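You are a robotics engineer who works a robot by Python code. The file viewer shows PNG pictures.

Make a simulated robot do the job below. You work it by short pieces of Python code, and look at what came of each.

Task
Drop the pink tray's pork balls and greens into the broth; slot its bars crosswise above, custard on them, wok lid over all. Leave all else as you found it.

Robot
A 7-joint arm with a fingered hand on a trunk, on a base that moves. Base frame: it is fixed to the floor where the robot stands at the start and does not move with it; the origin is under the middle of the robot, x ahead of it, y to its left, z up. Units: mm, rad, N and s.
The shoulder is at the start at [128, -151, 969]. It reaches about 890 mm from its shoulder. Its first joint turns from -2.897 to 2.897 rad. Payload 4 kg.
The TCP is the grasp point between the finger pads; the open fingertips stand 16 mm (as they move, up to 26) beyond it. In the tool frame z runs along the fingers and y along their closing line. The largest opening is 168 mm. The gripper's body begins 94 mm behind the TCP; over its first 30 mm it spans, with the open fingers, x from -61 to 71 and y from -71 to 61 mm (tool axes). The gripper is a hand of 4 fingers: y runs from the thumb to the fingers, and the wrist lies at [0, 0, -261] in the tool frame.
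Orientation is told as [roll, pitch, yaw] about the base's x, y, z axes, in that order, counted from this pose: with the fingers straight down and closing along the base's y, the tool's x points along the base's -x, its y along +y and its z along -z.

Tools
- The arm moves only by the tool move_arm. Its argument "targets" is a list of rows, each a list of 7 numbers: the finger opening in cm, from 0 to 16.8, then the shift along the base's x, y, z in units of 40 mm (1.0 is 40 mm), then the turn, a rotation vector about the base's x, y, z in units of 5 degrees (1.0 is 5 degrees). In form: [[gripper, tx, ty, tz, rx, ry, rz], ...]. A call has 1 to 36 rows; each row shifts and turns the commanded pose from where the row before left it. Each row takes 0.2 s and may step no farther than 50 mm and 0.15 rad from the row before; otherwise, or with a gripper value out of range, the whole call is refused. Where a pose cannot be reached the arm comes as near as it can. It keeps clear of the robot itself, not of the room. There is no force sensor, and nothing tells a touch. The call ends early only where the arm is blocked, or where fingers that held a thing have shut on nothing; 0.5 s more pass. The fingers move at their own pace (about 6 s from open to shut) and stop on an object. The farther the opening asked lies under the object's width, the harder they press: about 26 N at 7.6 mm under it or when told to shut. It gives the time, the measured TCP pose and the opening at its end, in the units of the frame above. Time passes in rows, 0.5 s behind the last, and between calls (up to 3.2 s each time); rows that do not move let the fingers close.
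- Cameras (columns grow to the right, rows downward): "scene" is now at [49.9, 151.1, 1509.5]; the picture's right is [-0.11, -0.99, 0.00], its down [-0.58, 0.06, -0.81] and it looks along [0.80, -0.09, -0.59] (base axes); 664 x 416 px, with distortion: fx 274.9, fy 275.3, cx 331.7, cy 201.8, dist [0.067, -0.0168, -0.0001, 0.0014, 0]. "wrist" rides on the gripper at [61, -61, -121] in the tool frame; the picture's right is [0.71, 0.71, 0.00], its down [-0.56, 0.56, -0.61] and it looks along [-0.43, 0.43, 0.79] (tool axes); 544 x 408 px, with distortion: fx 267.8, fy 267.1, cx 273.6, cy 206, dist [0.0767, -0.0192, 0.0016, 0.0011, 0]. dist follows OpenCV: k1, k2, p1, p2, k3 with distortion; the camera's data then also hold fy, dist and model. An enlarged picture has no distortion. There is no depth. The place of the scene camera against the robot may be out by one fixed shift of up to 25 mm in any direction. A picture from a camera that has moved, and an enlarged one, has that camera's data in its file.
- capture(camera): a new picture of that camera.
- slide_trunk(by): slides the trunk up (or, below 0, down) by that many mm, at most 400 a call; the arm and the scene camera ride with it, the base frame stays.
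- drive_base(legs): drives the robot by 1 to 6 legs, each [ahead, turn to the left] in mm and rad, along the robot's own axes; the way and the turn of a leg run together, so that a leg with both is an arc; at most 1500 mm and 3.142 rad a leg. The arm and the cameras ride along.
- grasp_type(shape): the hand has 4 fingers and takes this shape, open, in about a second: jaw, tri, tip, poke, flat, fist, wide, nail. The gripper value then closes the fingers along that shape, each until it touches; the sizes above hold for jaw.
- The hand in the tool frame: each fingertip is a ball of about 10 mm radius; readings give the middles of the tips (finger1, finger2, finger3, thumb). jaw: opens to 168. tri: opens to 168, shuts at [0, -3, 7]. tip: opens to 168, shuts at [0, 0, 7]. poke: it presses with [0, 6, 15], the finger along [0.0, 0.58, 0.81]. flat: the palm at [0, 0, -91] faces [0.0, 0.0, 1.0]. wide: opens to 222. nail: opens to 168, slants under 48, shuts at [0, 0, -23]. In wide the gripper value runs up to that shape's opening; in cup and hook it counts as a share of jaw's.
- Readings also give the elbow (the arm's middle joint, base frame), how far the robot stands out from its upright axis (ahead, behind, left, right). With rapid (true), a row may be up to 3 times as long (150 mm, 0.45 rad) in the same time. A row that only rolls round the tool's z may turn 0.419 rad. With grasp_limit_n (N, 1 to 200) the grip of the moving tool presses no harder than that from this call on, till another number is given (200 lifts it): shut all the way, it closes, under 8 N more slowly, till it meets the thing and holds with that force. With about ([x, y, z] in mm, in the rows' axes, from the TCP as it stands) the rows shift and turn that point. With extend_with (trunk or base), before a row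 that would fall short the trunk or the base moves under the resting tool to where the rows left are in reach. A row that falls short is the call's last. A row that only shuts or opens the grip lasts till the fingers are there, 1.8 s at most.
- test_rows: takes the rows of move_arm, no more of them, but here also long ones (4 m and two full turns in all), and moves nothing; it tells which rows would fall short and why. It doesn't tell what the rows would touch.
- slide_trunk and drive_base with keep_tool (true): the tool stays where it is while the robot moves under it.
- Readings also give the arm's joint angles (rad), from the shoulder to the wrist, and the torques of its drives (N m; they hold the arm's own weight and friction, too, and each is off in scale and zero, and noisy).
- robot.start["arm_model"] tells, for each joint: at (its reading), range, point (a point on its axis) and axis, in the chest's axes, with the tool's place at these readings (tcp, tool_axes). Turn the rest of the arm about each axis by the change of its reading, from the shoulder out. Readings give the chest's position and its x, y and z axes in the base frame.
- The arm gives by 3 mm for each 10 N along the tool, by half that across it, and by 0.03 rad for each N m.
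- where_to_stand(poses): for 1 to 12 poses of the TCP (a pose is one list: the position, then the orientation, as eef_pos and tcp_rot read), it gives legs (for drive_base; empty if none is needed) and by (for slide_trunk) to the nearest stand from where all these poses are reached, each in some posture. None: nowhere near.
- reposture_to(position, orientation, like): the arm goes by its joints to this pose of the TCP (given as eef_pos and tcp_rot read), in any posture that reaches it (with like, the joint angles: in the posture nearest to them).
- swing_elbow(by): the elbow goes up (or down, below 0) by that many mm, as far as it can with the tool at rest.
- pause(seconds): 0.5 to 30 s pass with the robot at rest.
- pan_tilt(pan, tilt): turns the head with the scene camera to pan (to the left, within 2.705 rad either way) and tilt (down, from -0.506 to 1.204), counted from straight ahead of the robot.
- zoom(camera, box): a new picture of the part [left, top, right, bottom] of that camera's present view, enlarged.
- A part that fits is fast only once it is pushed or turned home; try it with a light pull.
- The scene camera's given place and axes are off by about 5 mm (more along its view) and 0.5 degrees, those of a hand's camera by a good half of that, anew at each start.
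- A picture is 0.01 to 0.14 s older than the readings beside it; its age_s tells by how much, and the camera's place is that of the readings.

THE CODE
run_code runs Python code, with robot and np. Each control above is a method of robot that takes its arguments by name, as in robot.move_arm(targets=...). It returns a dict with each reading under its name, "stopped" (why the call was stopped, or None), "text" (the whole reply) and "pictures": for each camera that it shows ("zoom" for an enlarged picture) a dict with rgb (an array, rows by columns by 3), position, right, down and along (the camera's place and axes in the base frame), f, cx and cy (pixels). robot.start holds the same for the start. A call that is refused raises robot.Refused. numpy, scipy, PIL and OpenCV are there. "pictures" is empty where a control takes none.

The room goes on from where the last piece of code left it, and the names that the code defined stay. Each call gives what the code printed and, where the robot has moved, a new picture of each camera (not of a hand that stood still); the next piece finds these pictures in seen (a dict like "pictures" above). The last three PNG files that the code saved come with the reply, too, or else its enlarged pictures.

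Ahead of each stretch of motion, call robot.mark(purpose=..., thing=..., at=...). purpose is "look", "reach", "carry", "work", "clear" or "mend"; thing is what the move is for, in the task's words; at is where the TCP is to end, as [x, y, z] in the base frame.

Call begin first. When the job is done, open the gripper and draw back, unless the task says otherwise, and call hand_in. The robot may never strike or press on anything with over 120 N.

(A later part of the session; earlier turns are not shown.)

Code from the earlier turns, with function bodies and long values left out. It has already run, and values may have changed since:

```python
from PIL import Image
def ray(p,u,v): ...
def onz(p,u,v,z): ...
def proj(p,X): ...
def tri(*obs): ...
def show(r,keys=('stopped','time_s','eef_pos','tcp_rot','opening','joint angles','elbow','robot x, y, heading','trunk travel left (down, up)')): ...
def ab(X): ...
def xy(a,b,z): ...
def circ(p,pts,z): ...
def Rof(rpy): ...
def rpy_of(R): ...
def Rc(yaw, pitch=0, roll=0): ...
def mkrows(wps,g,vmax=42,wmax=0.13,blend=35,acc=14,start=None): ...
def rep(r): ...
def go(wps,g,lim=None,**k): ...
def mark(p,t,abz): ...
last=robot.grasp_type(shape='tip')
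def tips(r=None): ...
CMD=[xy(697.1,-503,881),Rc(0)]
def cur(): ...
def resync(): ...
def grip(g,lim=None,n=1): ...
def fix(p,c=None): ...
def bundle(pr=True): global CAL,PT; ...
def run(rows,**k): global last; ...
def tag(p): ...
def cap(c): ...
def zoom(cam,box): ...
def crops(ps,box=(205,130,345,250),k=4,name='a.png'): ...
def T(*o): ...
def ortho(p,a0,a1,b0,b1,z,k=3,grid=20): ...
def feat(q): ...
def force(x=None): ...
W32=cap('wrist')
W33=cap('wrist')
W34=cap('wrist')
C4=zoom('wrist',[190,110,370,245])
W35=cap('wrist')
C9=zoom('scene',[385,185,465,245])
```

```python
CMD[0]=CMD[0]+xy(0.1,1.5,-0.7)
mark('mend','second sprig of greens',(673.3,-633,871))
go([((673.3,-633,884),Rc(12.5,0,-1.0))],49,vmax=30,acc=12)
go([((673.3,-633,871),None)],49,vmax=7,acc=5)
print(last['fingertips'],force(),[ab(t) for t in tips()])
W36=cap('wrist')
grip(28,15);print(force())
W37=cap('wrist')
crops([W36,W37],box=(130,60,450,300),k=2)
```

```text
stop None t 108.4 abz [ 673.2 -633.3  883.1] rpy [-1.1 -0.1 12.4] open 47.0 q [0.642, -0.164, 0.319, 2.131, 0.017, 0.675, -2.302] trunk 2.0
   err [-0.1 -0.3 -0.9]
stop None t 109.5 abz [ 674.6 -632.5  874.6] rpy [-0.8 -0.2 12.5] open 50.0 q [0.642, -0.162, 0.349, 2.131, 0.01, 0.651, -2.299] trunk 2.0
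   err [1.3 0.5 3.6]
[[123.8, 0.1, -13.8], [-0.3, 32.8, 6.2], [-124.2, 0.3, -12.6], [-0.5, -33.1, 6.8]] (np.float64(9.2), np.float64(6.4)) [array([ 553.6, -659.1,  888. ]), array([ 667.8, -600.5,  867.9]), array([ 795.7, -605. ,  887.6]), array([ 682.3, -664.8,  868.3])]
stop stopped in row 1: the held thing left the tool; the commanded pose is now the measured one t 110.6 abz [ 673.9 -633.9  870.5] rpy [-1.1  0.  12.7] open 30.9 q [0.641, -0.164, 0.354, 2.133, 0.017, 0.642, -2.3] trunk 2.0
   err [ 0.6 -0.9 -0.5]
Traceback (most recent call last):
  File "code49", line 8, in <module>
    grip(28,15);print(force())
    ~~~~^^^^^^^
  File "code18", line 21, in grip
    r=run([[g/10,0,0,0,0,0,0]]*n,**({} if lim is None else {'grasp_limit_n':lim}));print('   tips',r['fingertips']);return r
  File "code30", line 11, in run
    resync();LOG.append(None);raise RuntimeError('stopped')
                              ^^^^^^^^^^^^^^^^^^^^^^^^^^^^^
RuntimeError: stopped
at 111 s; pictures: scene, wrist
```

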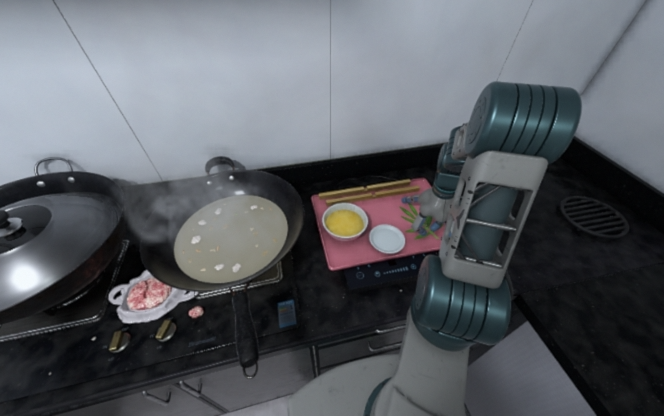

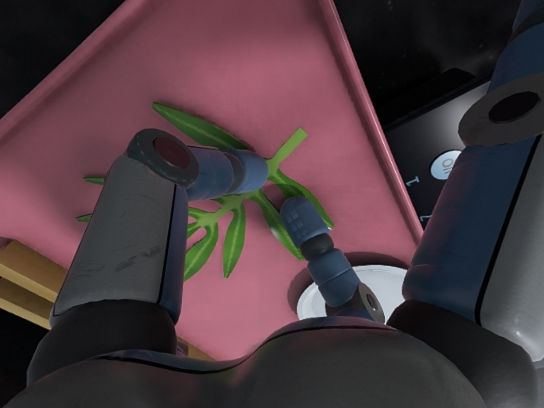

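```python
W37=cap('wrist');print(last['fingertips'],force(),[ab(t) for t in tips()])
crops([W36,W37],box=(130,60,450,300),k=2)
C4=zoom('wrist',[190,110,370,245]);C9=zoom('scene',[385,195,465,255])
Image.fromarray(C4['rgb']).save('b.png');Image.fromarray(C9['rgb']).save('c.png')
```

```text
[[122.7, 0.3, -11.1], [0.7, 17.3, 3.0], [-121.9, 0.2, -10.9], [0.2, -19.7, 3.9]] (np.float64(3.0), np.float64(1.0)) [array([ 554.1, -660.3,  881.6]), array([ 669.4, -617.2,  867.2]), array([ 792.7, -606.8,  881.4]), array([ 678. , -653.2,  867. ])]
at 111 s; pictures: a.png, b.png, c.png
```

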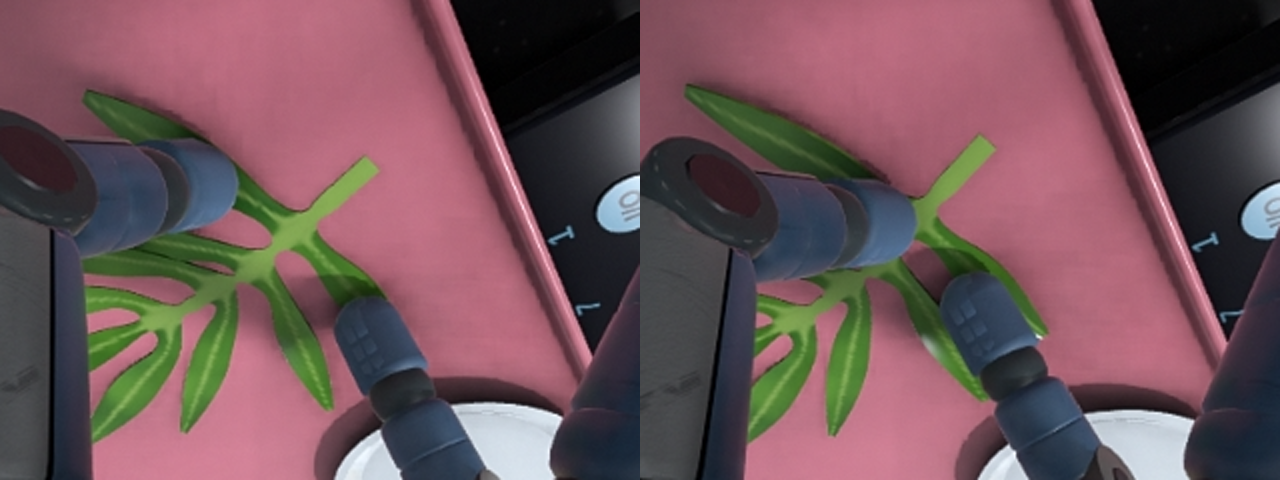

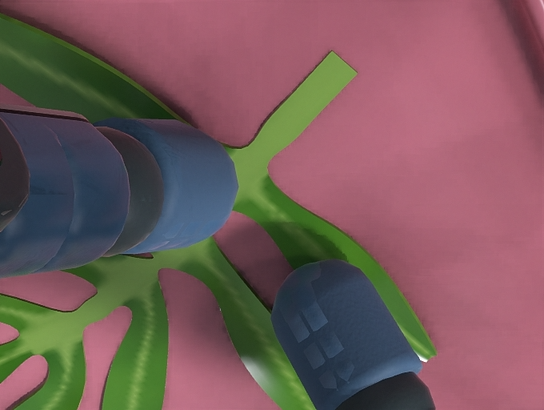

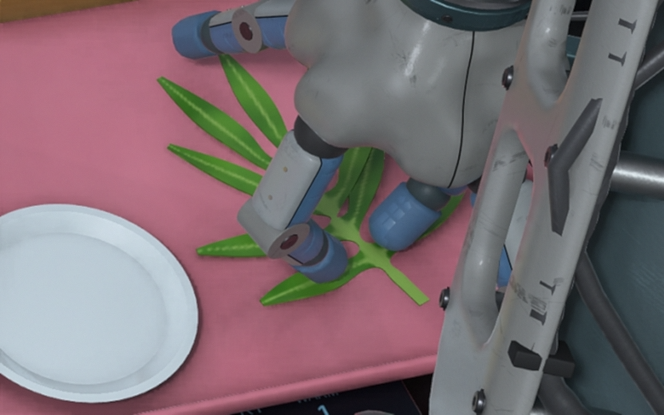

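```python
try: grip(0,8)
except RuntimeError: pass
print(last['fingertips'],force(),[ab(t) for t in tips()])
W38=cap('wrist')
C4=zoom('wrist',[190,110,370,245]);C9=zoom('scene',[385,195,465,255])
```

```text
stop None t 111.3 abz [ 674.1 -633.8  870.6] rpy [-1.1  0.  12.7] open 20.8 q [0.641, -0.164, 0.353, 2.133, 0.017, 0.644, -2.3] trunk 2.0
   err [0.2 0.1 0.1]
   tips [[117.0, 0.4, -7.0], [0.1, 11.0, 2.7], [-115.5, 0.7, -5.3], [-0.3, -15.4, 4.5]]
[[117.0, 0.4, -7.0], [0.1, 11.0, 2.7], [-115.5, 0.7, -5.3], [-0.3, -15.4, 4.5]] (np.float64(3.1), np.float64(0.8)) [array([ 559.8, -658.9,  877.6]), array([ 671.6, -623.1,  867.7]), array([ 786.6, -607.7,  875.9]), array([ 677.8, -648.8,  866.4])]
at 111 s; pictures: scene, wrist, 154_zoom.png, 155_zoom.png
```

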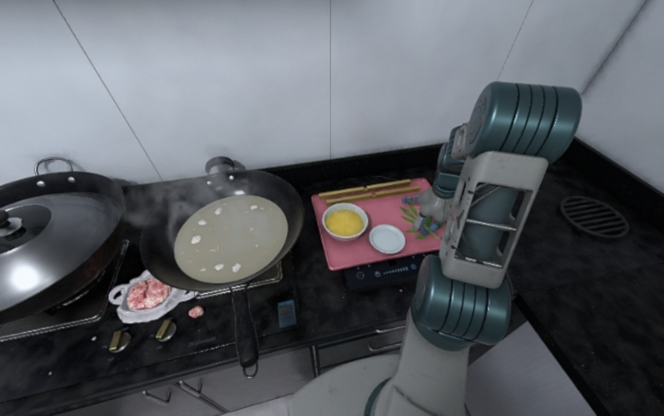

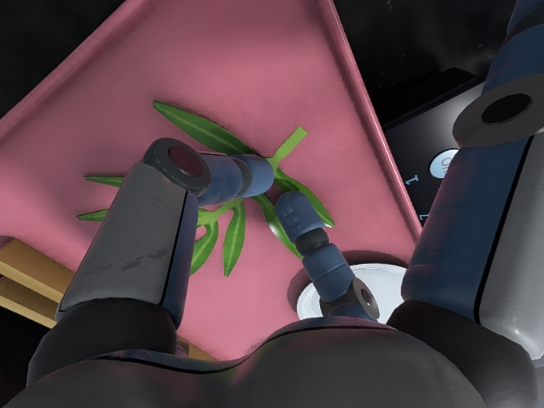

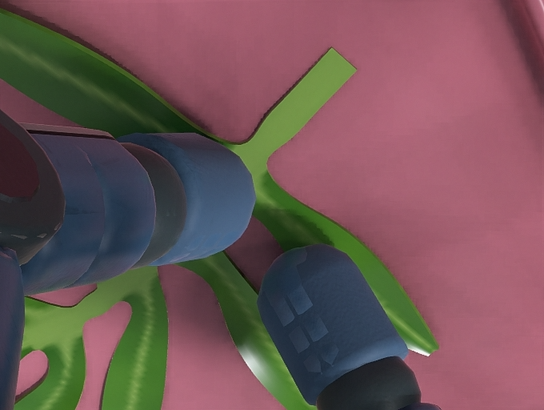

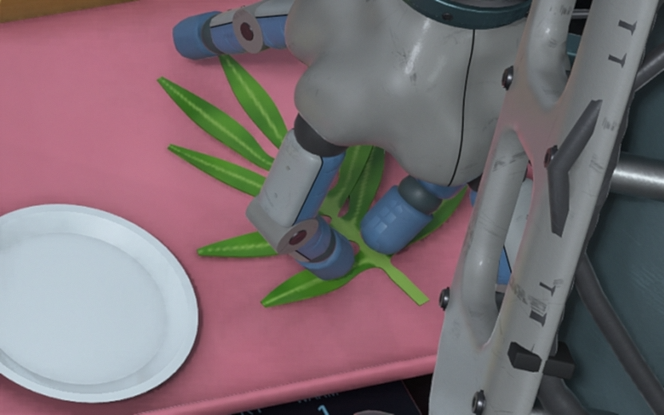

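```python
try: run([[0,0,0,0,0,0,0],[0,0,0,1/40,0,0,0],[0,0,0,2/40,0,0,0],[0,0,0,3/40,0,0,0],[0,0,0,4/40,0,0,0],[0,0,0,5/40,0,0,0]])
except RuntimeError: pass
print(last['fingertips'],force(),[ab(t) for t in tips()])
W39=cap('wrist')
C4=zoom('wrist',[190,110,370,245]);C9=zoom('scene',[385,195,465,255])
```

```text
stop None t 113.2 abz [ 676.  -632.8  885.3] rpy [-1.1  0.  12.7] open 0.1 q [0.641, -0.166, 0.316, 2.122, 0.017, 0.691, -2.3] trunk 2.0
   err [ 2.2  1.1 -0.2]
[[111.8, 0.3, -3.0], [0.4, 9.8, 5.9], [-112.3, -0.1, -2.9], [0.8, -4.2, 6.0]] (np.float64(0.7), np.float64(-1.7)) [array([ 566.9, -657. ,  888.3]), array([ 673.5, -623.5,  879.2]), array([ 785.6, -608.2,  888.2]), array([ 676.2, -637.2,  879.4])]
at 113 s; pictures: scene, wrist, 159_zoom.png, 160_zoom.png
```

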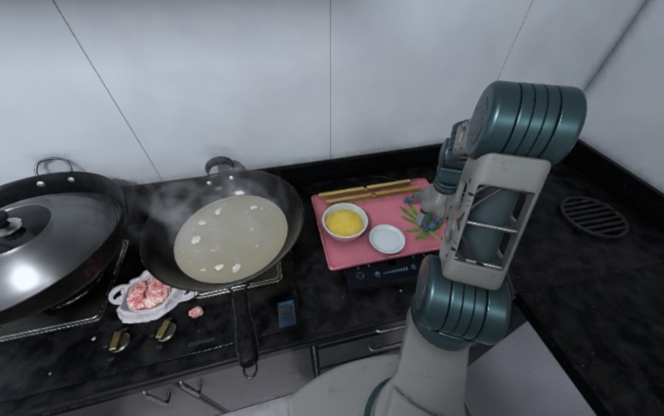

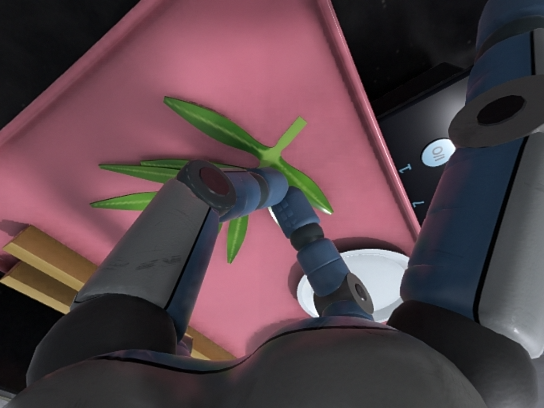

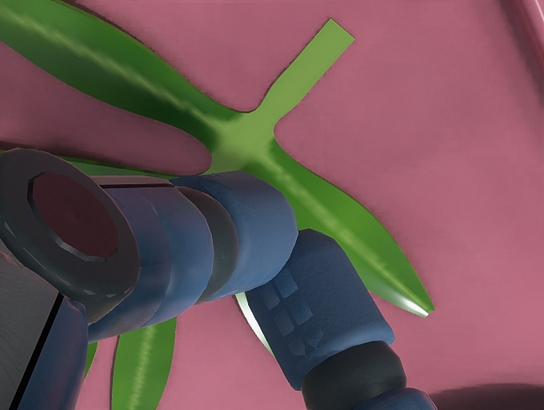

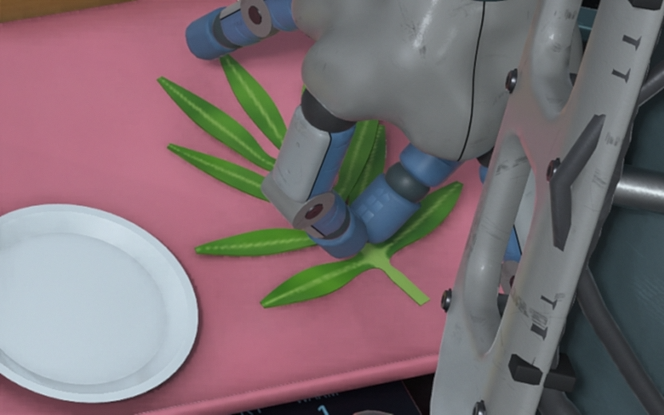

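```python
D1=zoom('wrist',[300,20,420,110]);D2=zoom('scene',[445,222,485,252]);D3=zoom('scene',[305,185,345,210])
```

```text
at 113 s; pictures: 162_zoom.png, 163_zoom.png, 164_zoom.png
```

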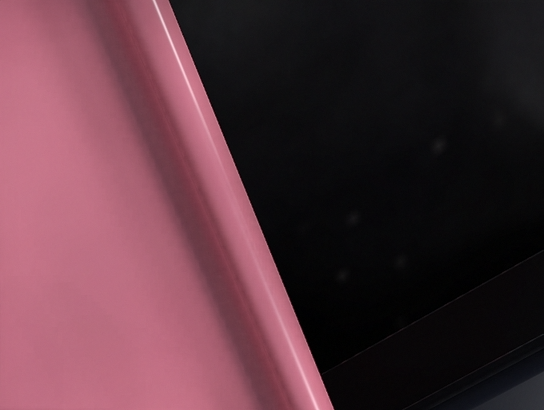

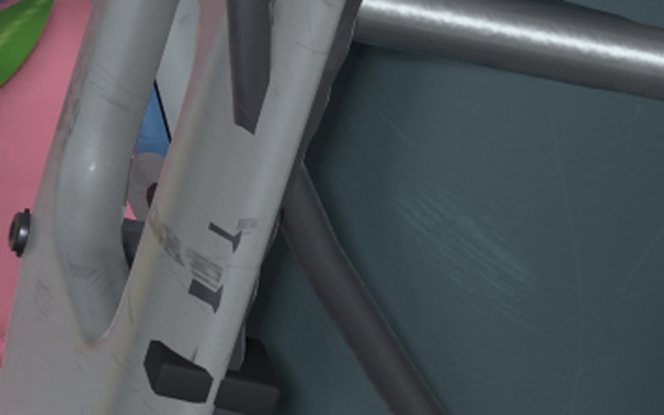

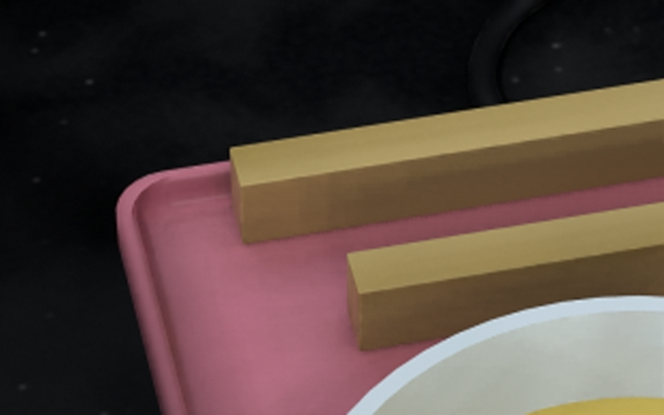

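```python
mark('mend','second sprig of greens',(681,-632,850))
go([((680,-632,908),Rc(13,0,0))],18,vmax=14,acc=8,lim=200)
last=robot.grasp_type(shape='nail');print(last['fingertips'],last['opening'])
for i in range(4):
    if abs(last['opening']-18)<3:break
    grip(18)
W40=cap('wrist')
C4=zoom('wrist',[190,130,370,265]);C9=zoom('scene',[385,185,465,245])
```

```text
stop None t 114.3 abz [ 679.9 -631.6  908.8] rpy [-0.2  0.1 13. ] open 17.5 q [0.641, -0.164, 0.278, 2.077, 0.005, 0.785, -2.304] trunk 2.0
   err [-0.1  0.4  0.8]
[[123.4, -0.1, -12.7], [-0.1, 92.1, 6.8], [-124.8, 0.0, -13.4], [0.2, -91.8, 7.4]] 166.5
stop None t 118.4 abz [ 679.7 -631.6  908.6] rpy [-0.2  0.1 13. ] open 17.2 q [0.641, -0.164, 0.279, 2.077, 0.005, 0.785, -2.304] trunk 2.0
   err [-0.3  0.4  0.6]
   tips [[121.5, -0.4, -11.5], [-0.2, 17.0, -25.1], [-122.9, -0.5, -10.9], [0.4, -17.1, -24.3]]
at 118 s; pictures: scene, wrist, 169_zoom.png, 170_zoom.png
```

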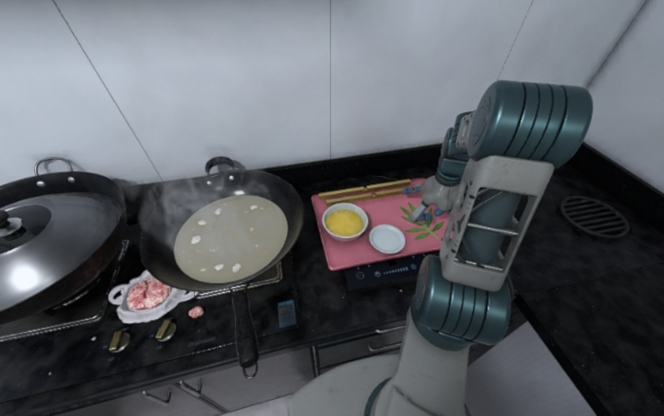

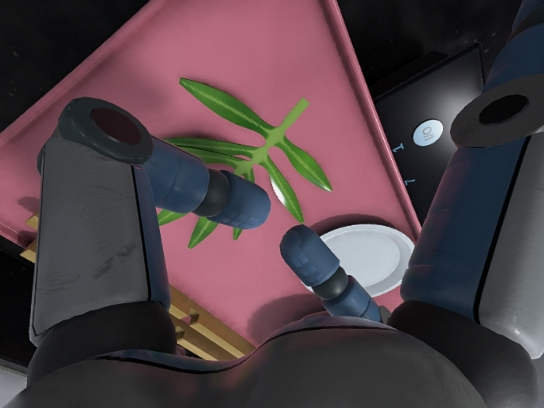

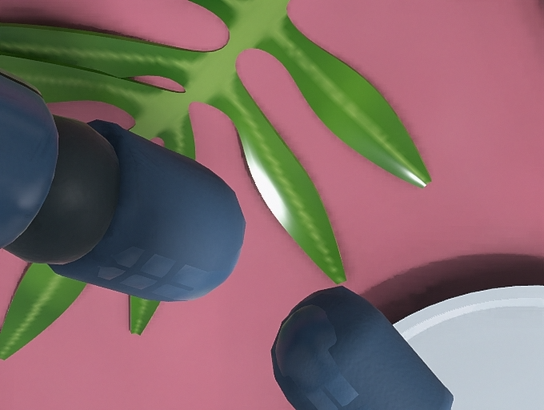

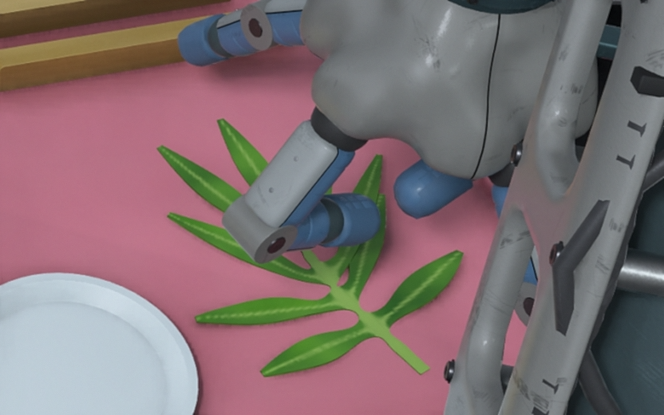

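```python
print(ab(onz(fix(C4),230,45,861.5)),ab(onz(fix(C9),357,311,861.5)))
def tcp_for(abz,R,off): return tuple(ab(xy(*abz)-R@np.array(off,float)))
Rn=Rc(13,-8,0)
go([(tcp_for((679,-632,895),Rn,(0,0,-24.7)),Rn),(tcp_for((679,-632,873),Rn,(0,0,-24.7)),None)],18,vmax=16,acc=6,blend=8)
print(last['fingertips'],force(),[ab(t) for t in tips()])
W41=cap('wrist')
C4=zoom('wrist',[190,130,370,265]);C9=zoom('scene',[385,195,465,255])
```

```text
[ 680.5 -639.8  861.5] [ 681.5 -638.8  861.5]
stop None t 120.0 abz [ 682.4 -631.7  849.6] rpy [ 0.  -7.9 13.1] open 17.5 q [0.695, -0.147, 0.386, 2.208, -0.108, 0.45, -2.318] trunk 2.0
   err [ 0.1 -0.5  1.1]
[[123.8, 0.1, -11.7], [-0.8, 17.7, -22.8], [-123.6, -0.7, -12.8], [-0.1, -18.7, -23.2]] (np.float64(-0.5), np.float64(-3.0)) [array([ 561.4, -659.7,  844.2]), array([ 676.2, -615. ,  872.3]), array([ 800.1, -605.1,  879.3]), array([ 683.7, -650.6,  872.6])]
at 120 s; pictures: scene, wrist, 174_zoom.png, 175_zoom.png
```

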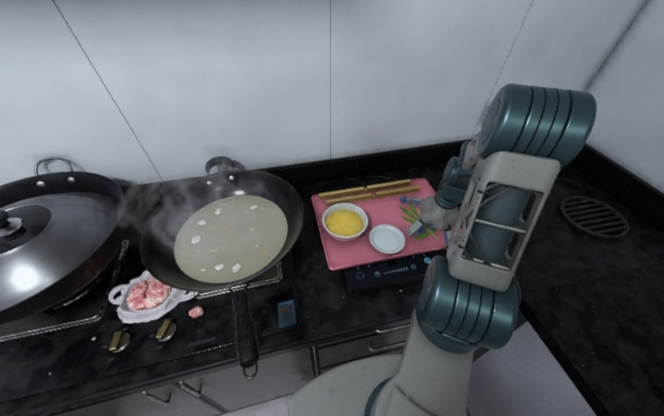

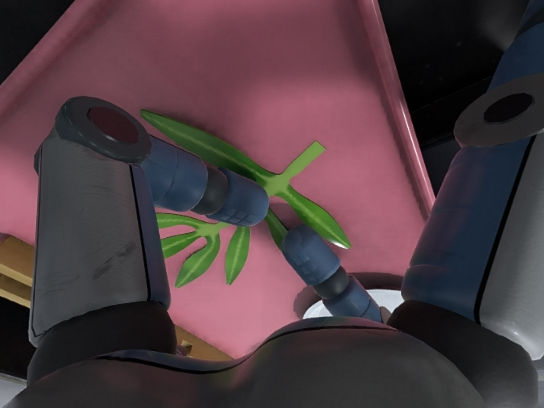

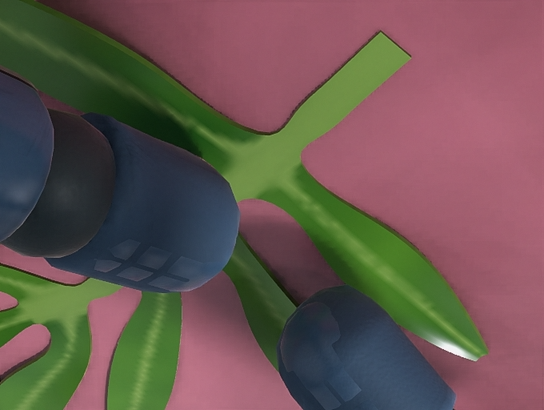

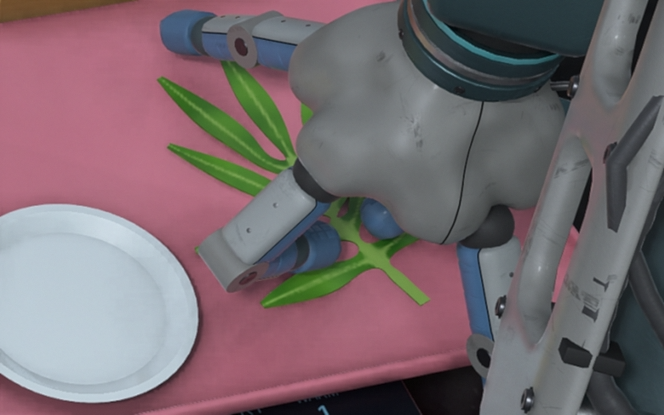

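```python
Image.fromarray(np.hstack([ortho(p,630,730,-690,-590,861.5,k=4,grid=10) for p in (W40,C4,C9)])).save('c.png')
```

```text
at 120 s; pictures: c.png
```

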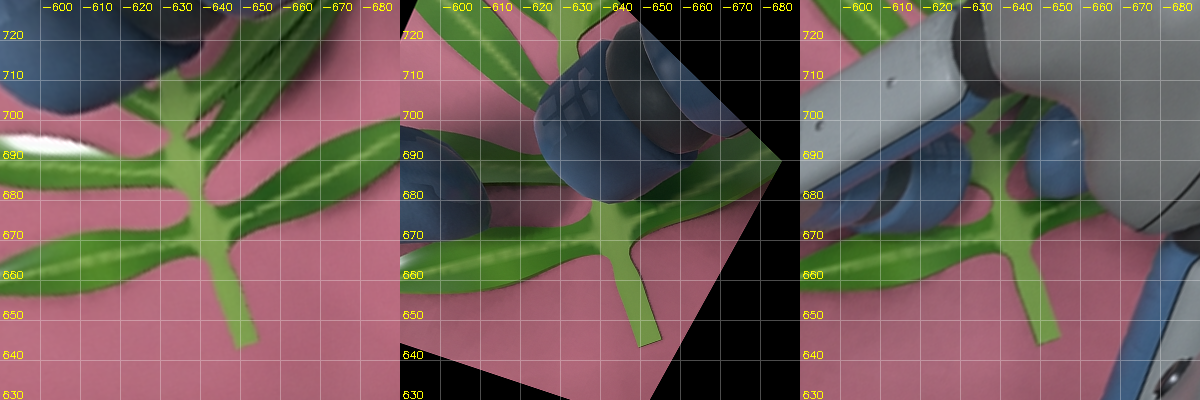

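```python
c=ab(CMD[0]);f0=np.mean(force())
go([((c[0]+2,c[1]-6.2,c[2]-1),Rc(16,-8,0)),((c[0]+2,c[1]-6.2,c[2]-5.5),None)],18,vmax=7,acc=5,blend=2)
print(last['fingertips'],force(),[ab(t) for t in tips()])
W42=cap('wrist')
C4=zoom('wrist',[190,130,370,265]);C9=zoom('scene',[385,195,465,255])
```

```text
stop None t 120.8 abz [ 685.9 -638.1  844. ] rpy [-0.  -7.8 15.7] open 17.6 q [0.707, -0.152, 0.422, 2.175, -0.113, 0.454, -2.37] trunk 2.0
   err [ 1.6 -0.7  1. ]
[[123.8, 0.1, -11.7], [-0.8, 17.7, -22.8], [-123.6, -0.7, -12.8], [-0.1, -18.7, -23.2]] (np.float64(2.9), np.float64(0.4)) [array([ 566.3, -671.6,  838.8]), array([ 678.9, -621.7,  866.7]), array([ 802.3, -606.1,  873.4]), array([ 688. , -656.9,  867. ])]
at 121 s; pictures: scene, wrist, 179_zoom.png, 180_zoom.png
```

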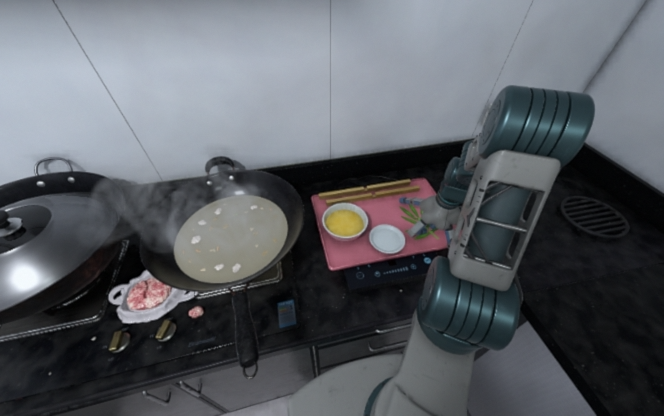

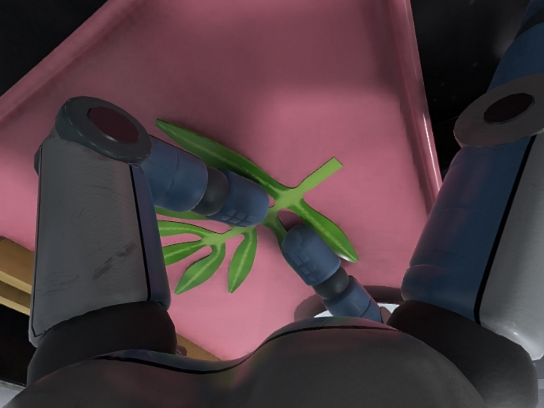

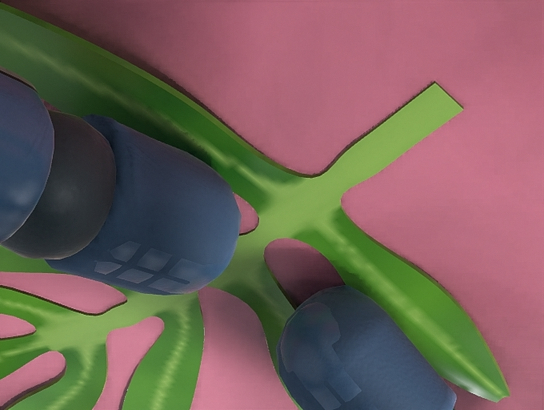

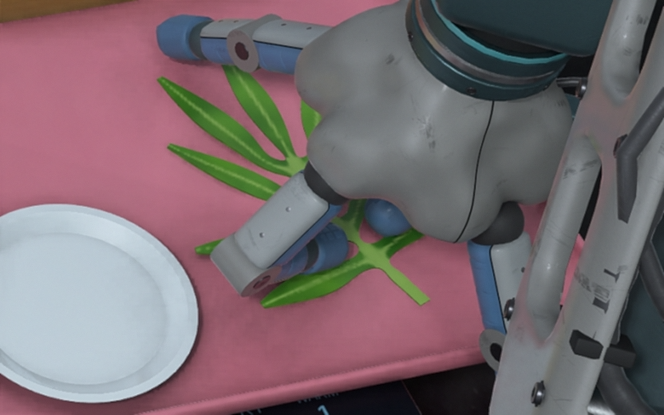

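```python
try:
    grip(0,5);print(force(),[ab(t) for t in tips()])
    C4=zoom('wrist',[190,130,370,265])
    run([[0,0,0,4/40,0,0,0],[0,0,0,8/40,0,0,0],[0,0,0,8/40,0,0,0]])
except RuntimeError: pass
print(last['fingertips'],force(),[ab(t) for t in tips()])
W43=cap('wrist')
C5=zoom('wrist',[190,130,370,265]);C9=zoom('scene',[385,195,465,255])
```

```text
stop None t 122.8 abz [ 685.9 -636.9  844.7] rpy [-0.1 -7.8 15.7] open 0.1 q [0.707, -0.152, 0.419, 2.175, -0.113, 0.454, -2.368] trunk 2.0
   err [1.6 0.5 1.7]
   tips [[115.7, 0.7, -5.7], [-0.1, 8.2, -21.9], [-115.1, -0.2, -5.1], [-0.4, -6.0, -22.0]]
(np.float64(3.2), np.float64(2.1)) [array([ 574.6, -667.4,  834.7]), array([ 680.9, -629.7,  866.4]), array([ 795.1, -606.4,  865.4]), array([ 685. , -643.3,  866.6])]
stop None t 123.9 abz [ 683.6 -636.   864.5] rpy [-0.1 -7.9 16.2] open 0.1 q [0.712, -0.154, 0.358, 2.178, -0.122, 0.511, -2.37] trunk 2.0
   err [-0.7  1.4  1.5]
[[112.6, 0.3, -2.9], [-0.1, 8.2, -21.9], [-112.0, 0.2, -3.5], [0.0, -7.9, -22.7]] (np.float64(0.5), np.float64(-3.1)) [array([ 576. , -666.9,  851.9]), array([ 678.5, -629. ,  886.2]), array([ 789.6, -605.1,  883.4]), array([ 682.8, -644.5,  887. ])]
at 124 s; pictures: scene, wrist, 183_zoom.png, 186_zoom.png, 187_zoom.png
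```

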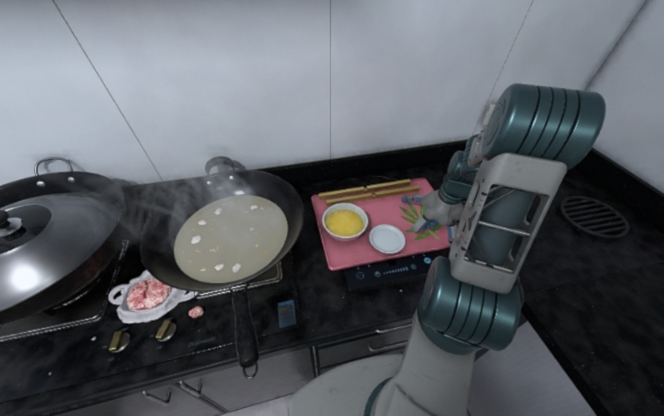

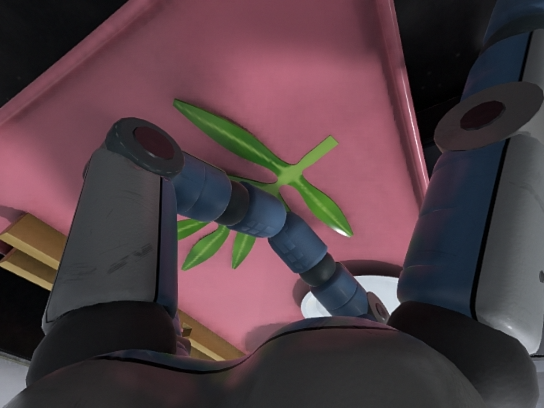

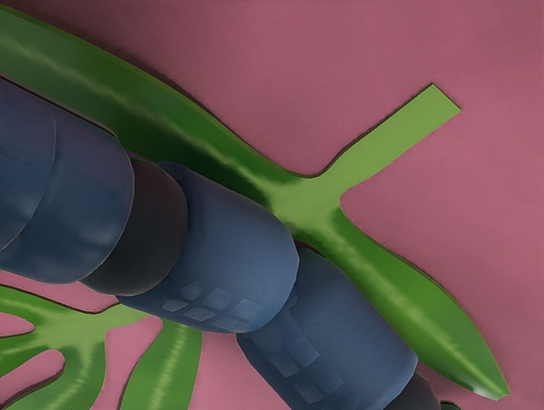

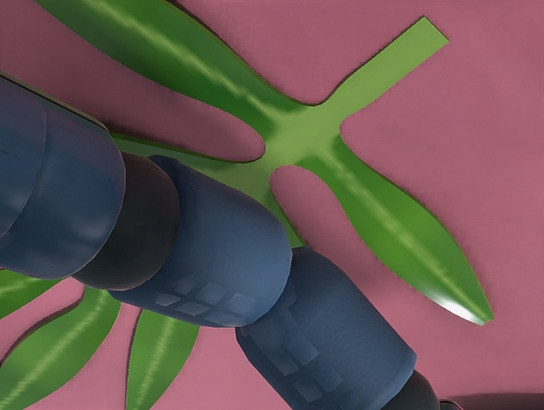

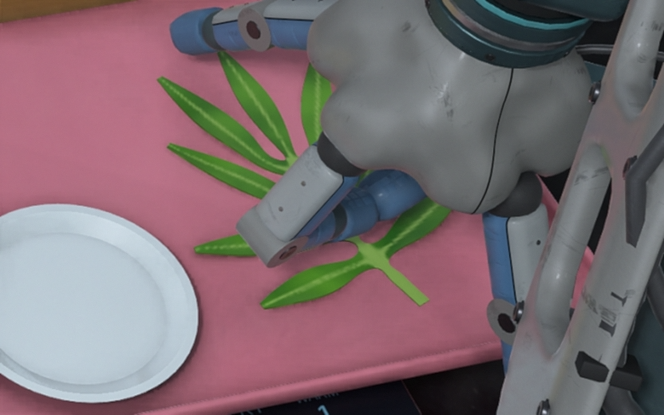

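```python
mark('mend','second sprig of greens',(735,-631,873))
go([((690,-636,895),None),((735,-631,905),Rc(8))],17,vmax=24,acc=10,lim=200)
last=robot.grasp_type(shape='jaw')
grip(100)
if abs(last['opening']-100)>4: grip(100)
go([((735,-631,879),None)],100,vmax=12,acc=6);print(force())
go([((735,-631,872.5),None)],100,vmax=4,acc=4)
print(last['fingertips'],force(),[ab(t) for t in tips()])
W44=cap('wrist');C9=zoom('scene',[375,185,475,260])
```

```text
stop None t 125.7 abz [ 736.1 -630.4  905.5] rpy [0.  0.3 8. ] open 17.9 q [0.578, -0.147, 0.431, 1.854, 0.002, 0.86, -2.169] trunk 2.0
   err [1.1 0.6 0.5]
stop None t 128.5 abz [ 735.9 -630.9  905.5] rpy [-0.2  0.1  8.1] open 99.0 q [0.579, -0.147, 0.429, 1.855, 0.002, 0.857, -2.171] trunk 2.0
   err [0.9 0.1 0.5]
   tips [[59.1, 0.2, 7.0], [0.4, 59.3, 7.1], [-58.9, 0.6, 7.0], [-0.4, -57.6, 6.8]]
stop None t 129.7 abz [ 735.6 -630.4  880.6] rpy [-0.1  0.2  8.1] open 99.1 q [0.579, -0.148, 0.489, 1.873, 0.002, 0.782, -2.168] trunk 2.0
   err [0.6 0.6 1.6]
(np.float64(-0.1), np.float64(-1.3))
stop None t 130.4 abz [ 736.1 -629.5  874.6] rpy [-0.1  0.1  8.2] open 99.1 q [0.579, -0.148, 0.503, 1.874, 0.002, 0.766, -2.168] trunk 2.0
   err [1.1 1.5 2.1]
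[[59.1, 0.2, 7.0], [0.4, 59.3, 7.1], [-58.9, 0.6, 7.0], [-0.4, -57.6, 6.8]] (np.float64(1.6), np.float64(2.6)) [array([ 677.6, -637.7,  867.7]), array([ 727.3, -570.9,  867.4]), array([ 794.3, -620.5,  867.5]), array([ 744.7, -686.5,  867.9])]
at 130 s; pictures: scene, wrist, 195_zoom.png
```

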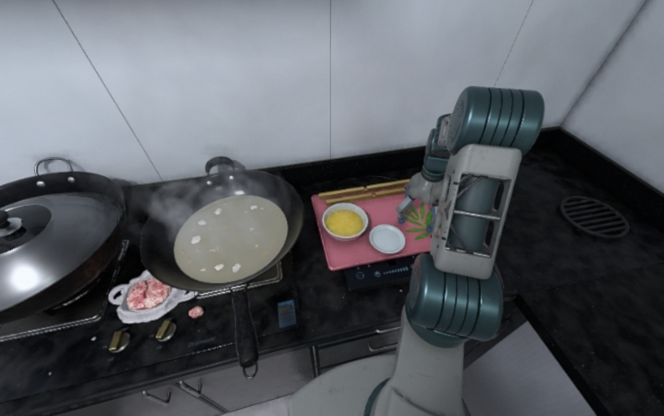

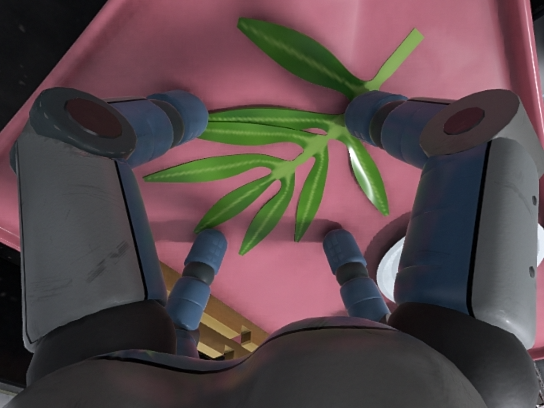

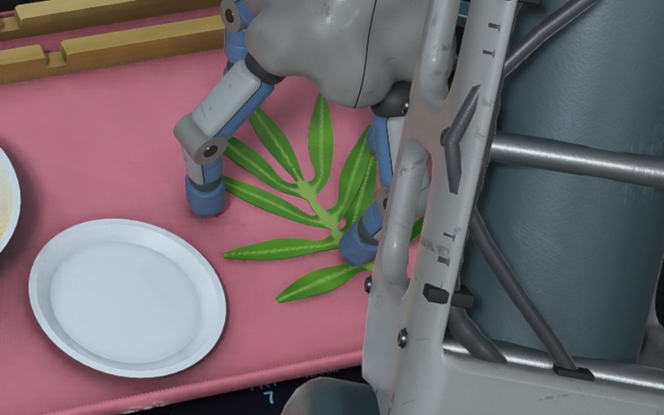

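```python
go([((735,-631,871),None)],100,vmax=4,acc=4);print(force())
keep=cur()
try: grip(55,20)
except RuntimeError: pass
print(last['fingertips'],force(),[ab(t) for t in tips()])
W45=cap('wrist');C5=zoom('wrist',[150,70,410,265]);C9=zoom('scene',[375,185,475,260])
```

```text
stop None t 130.9 abz [ 736.1 -629.5  874.5] rpy [-0.1 -0.1  8.2] open 99.1 q [0.579, -0.148, 0.504, 1.873, 0.0, 0.766, -2.168] trunk 2.0
   err [1.1 1.5 3.5]
(np.float64(4.7), np.float64(4.1))
stop stopped in row 1: the held thing left the tool; the commanded pose is now the measured one t 133.2 abz [ 735.5 -629.2  875.3] rpy [-0.2 -0.1  8.2] open 55.6 q [0.578, -0.15, 0.499, 1.874, 0.003, 0.766, -2.168] trunk 2.0
   err [0.5 1.8 4.3]
[[36.4, -0.4, 7.2], [0.2, 38.1, 6.2], [-38.0, 0.1, 7.5], [0.4, -38.9, 7.4]] (np.float64(4.4), np.float64(2.1)) [array([ 699.5, -634.8,  868.1]), array([ 729.9, -591.6,  869. ]), array([ 773.1, -623.7,  867.8]), array([ 740.6, -667.8,  868. ])]
at 133 s; pictures: scene, wrist, 200_zoom.png, 201_zoom.png
```

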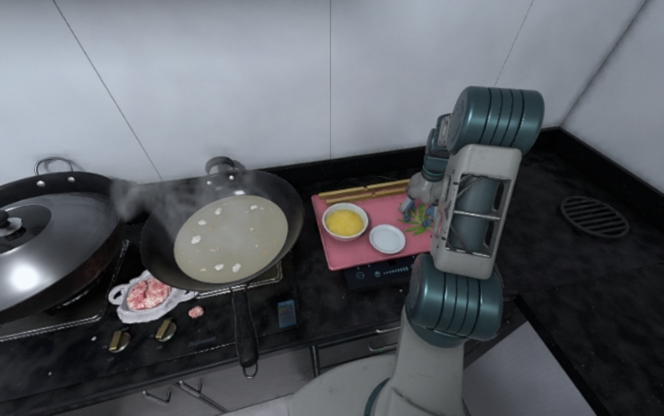

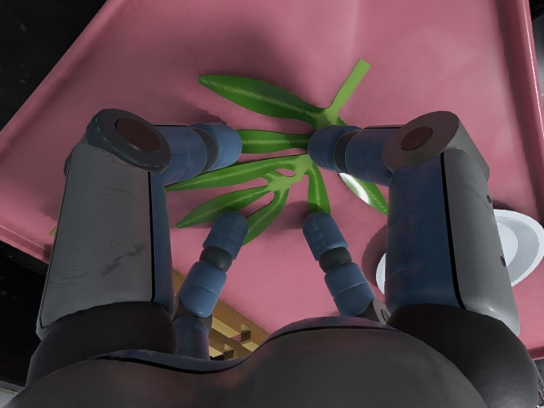

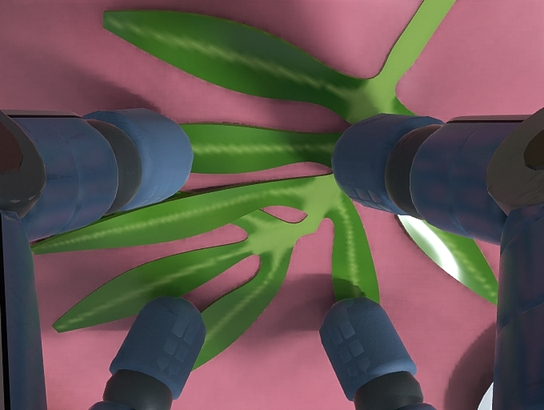

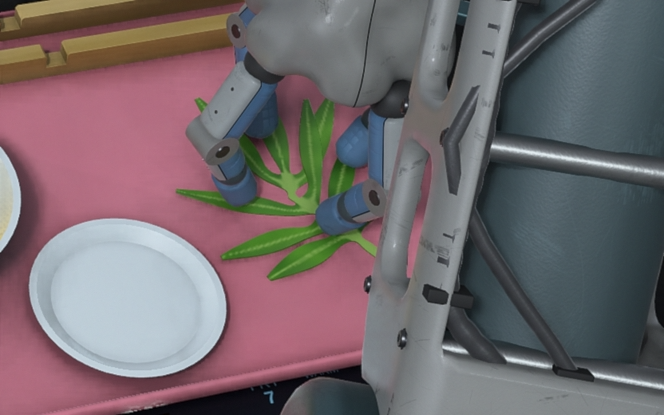

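```python
try: run([[5.5,0,0,-2.5/40,0,0,0],[0,0,0,0,0,0,0],[0,0,0,0,0,0,0]],grasp_limit_n=15)
except RuntimeError: pass
print(last['fingertips'],force(),[ab(t) for t in tips()])
W46=cap('wrist');C5=zoom('wrist',[150,70,410,265]);C9=zoom('scene',[375,185,475,260])
```

```text
stop None t 136.4 abz [ 736.2 -631.   873.1] rpy [-0.1 -0.3  8.1] open 8.8 q [0.579, -0.148, 0.504, 1.874, -0.002, 0.759, -2.168] trunk 2.0
   err [ 0.7 -1.8  0.3]
[[14.3, -0.1, 2.7], [0.3, 16.3, -0.8], [-13.2, -0.1, 5.3], [-0.6, 0.2, 4.2]] (np.float64(5.7), np.float64(6.9)) [array([ 722. , -633.1,  870.3]), array([ 733.5, -614.9,  873.9]), array([ 749.3, -629.3,  867.9]), array([ 736.7, -630.7,  868.9])]
at 136 s; pictures: scene, wrist, 205_zoom.png, 206_zoom.png
```

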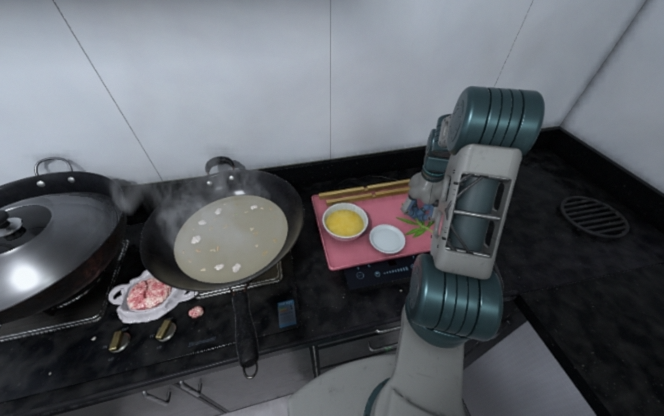

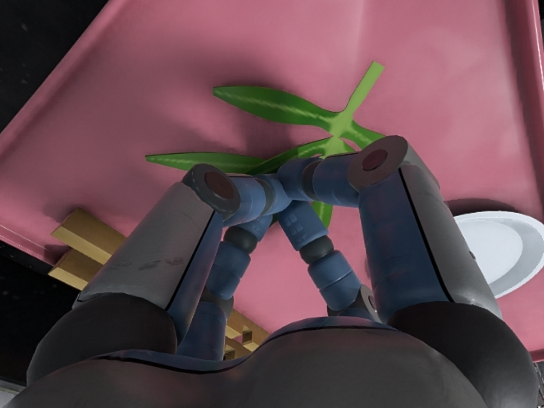

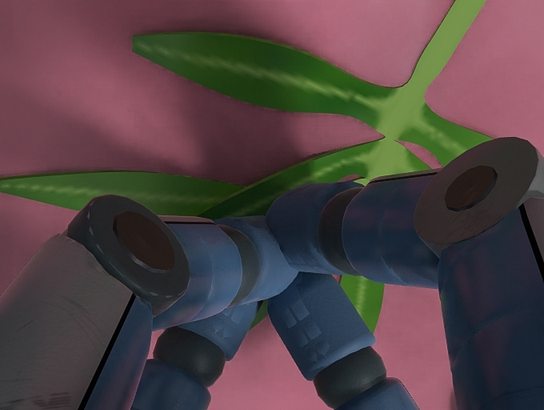

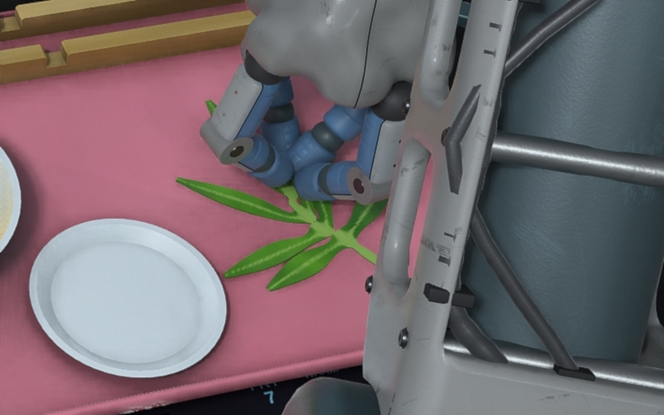

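```python
try: run([[0,0,0,4/40,0,0,0],[0,0,0,8/40,0,0,0],[0,0,0,10/40,0,0,0],[0,0,0,8/40,0,0,0]])
except RuntimeError: pass
print(last['fingertips'],force(),[ab(t) for t in tips()])
W47=cap('wrist');C5=zoom('wrist',[150,70,410,265]);C9=zoom('scene',[375,185,475,260])
```

```text
stop stopped in row 4: the held thing left the tool; the commanded pose is now the measured one t 137.6 abz [ 735.8 -631.4  902.1] rpy [-0.1 -0.1  8. ] open 1.6 q [0.579, -0.148, 0.44, 1.857, 0.002, 0.843, -2.169] trunk 2.0
   err [ 0.3 -2.2 -0.7]
[[17.2, -0.1, 7.3], [0.4, 21.1, 7.6], [-14.6, -0.1, 9.0], [0.4, -4.0, 6.5]] (np.float64(1.2), np.float64(-1.5)) [array([ 718.8, -633.9,  894.8]), array([ 732.4, -610.6,  894.5]), array([ 750.3, -629.5,  893.1]), array([ 736. , -635.4,  895.6])]
at 138 s; pictures: scene, wrist, 210_zoom.png, 211_zoom.png
```

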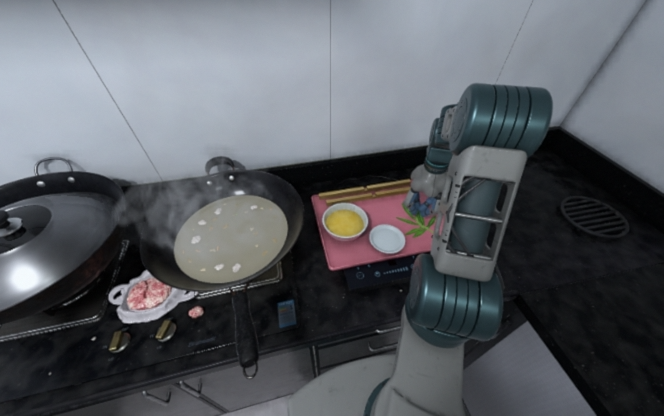

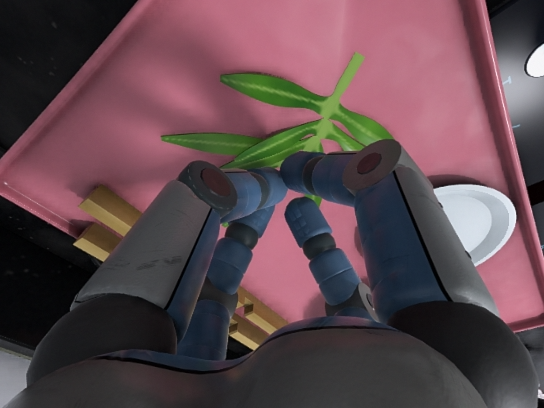

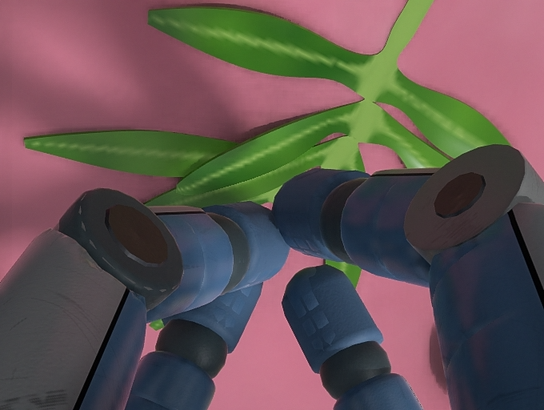

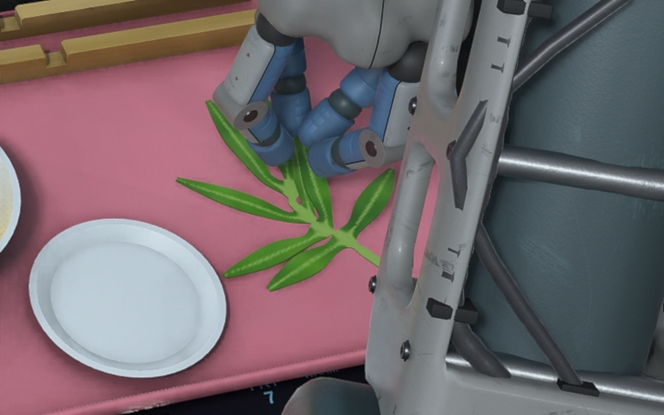

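```python
last=robot.grasp_type(shape='tip')
W48=cap('wrist');E1=zoom('wrist',[150,45,410,240]);E2=zoom('scene',[390,190,460,242]);E3=zoom('wrist',[200,110,340,215])
```

```text
at 138 s; pictures: scene, wrist, 215_zoom.png, 216_zoom.png, 217_zoom.png
```

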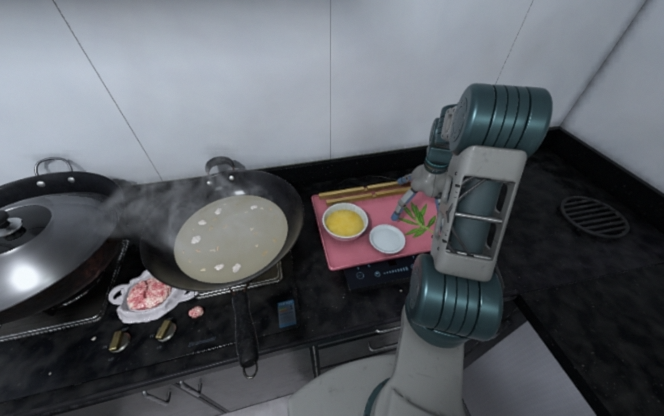

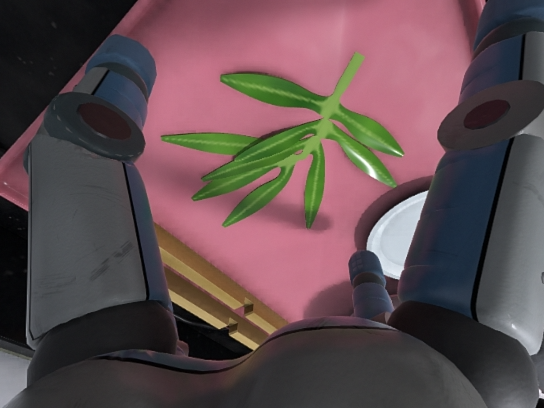

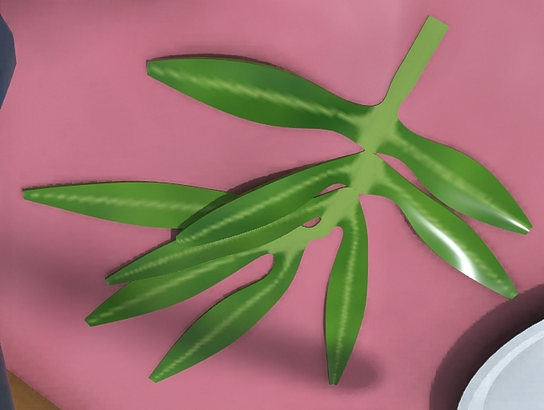

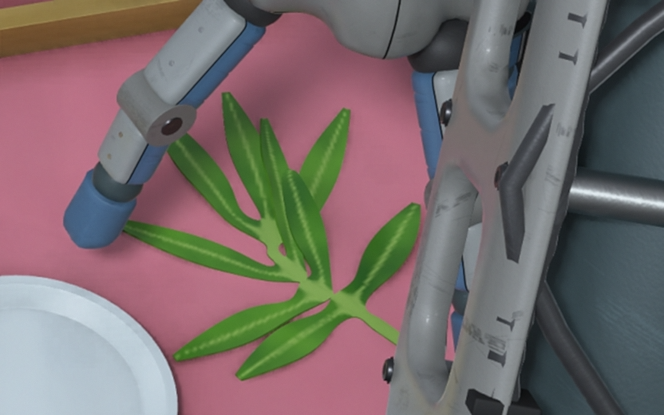

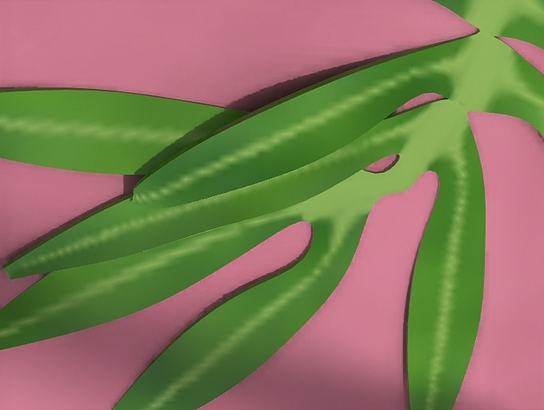

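```python
G={'R2tip':[(E1,178,240),(E2,292,170)],'R3tip':[(E1,108,281),(E2,265,119)],'Ctr':[(E1,88,323),(E2,227,93)],'R4':[(E1,23,193),(E2,346,109)],'R1':[(E1,147,67),(E2,415,204)],'L1':[(E1,529,230),(E2,239,377)],'L2':[(E1,514,295),(E2,175,358)],'crotch':[(E1,363,150),(E2,333,291)],'hole':[(E1,312,221),(E2,282,250)]}
for k,o in G.items():print(k,T(*o))
Image.fromarray(np.hstack([ortho(p,650,810,-700,-560,862.5,k=4,grid=10) for p in (E1,E2)])).save('c.png')
```

```text
R2tip (array([ 756.6, -645.3,  864.7]), [0.3, 0.3])
R3tip (array([ 785.8, -647.4,  864.1]), [0.2, 0.2])
Ctr (array([ 804.6, -639. ,  863.1]), [0.4, 0.4])
R4 (array([ 785.2, -684.2,  862. ]), [0.2, 0.2])
R1 (array([ 730.8, -687.6,  861.1]), [0.1, 0.1])
L1 (array([ 666.4, -581.3,  862. ]), [0.3, 0.3])
L2 (array([ 679.4, -561.2,  862.9]), [0.2, 0.2])
crotch (array([ 695.9, -634.4,  862.3]), [0.1, 0.1])
hole (array([ 719.9, -624.3,  862. ]), [0.1, 0.1])
at 138 s; pictures: c.png
```

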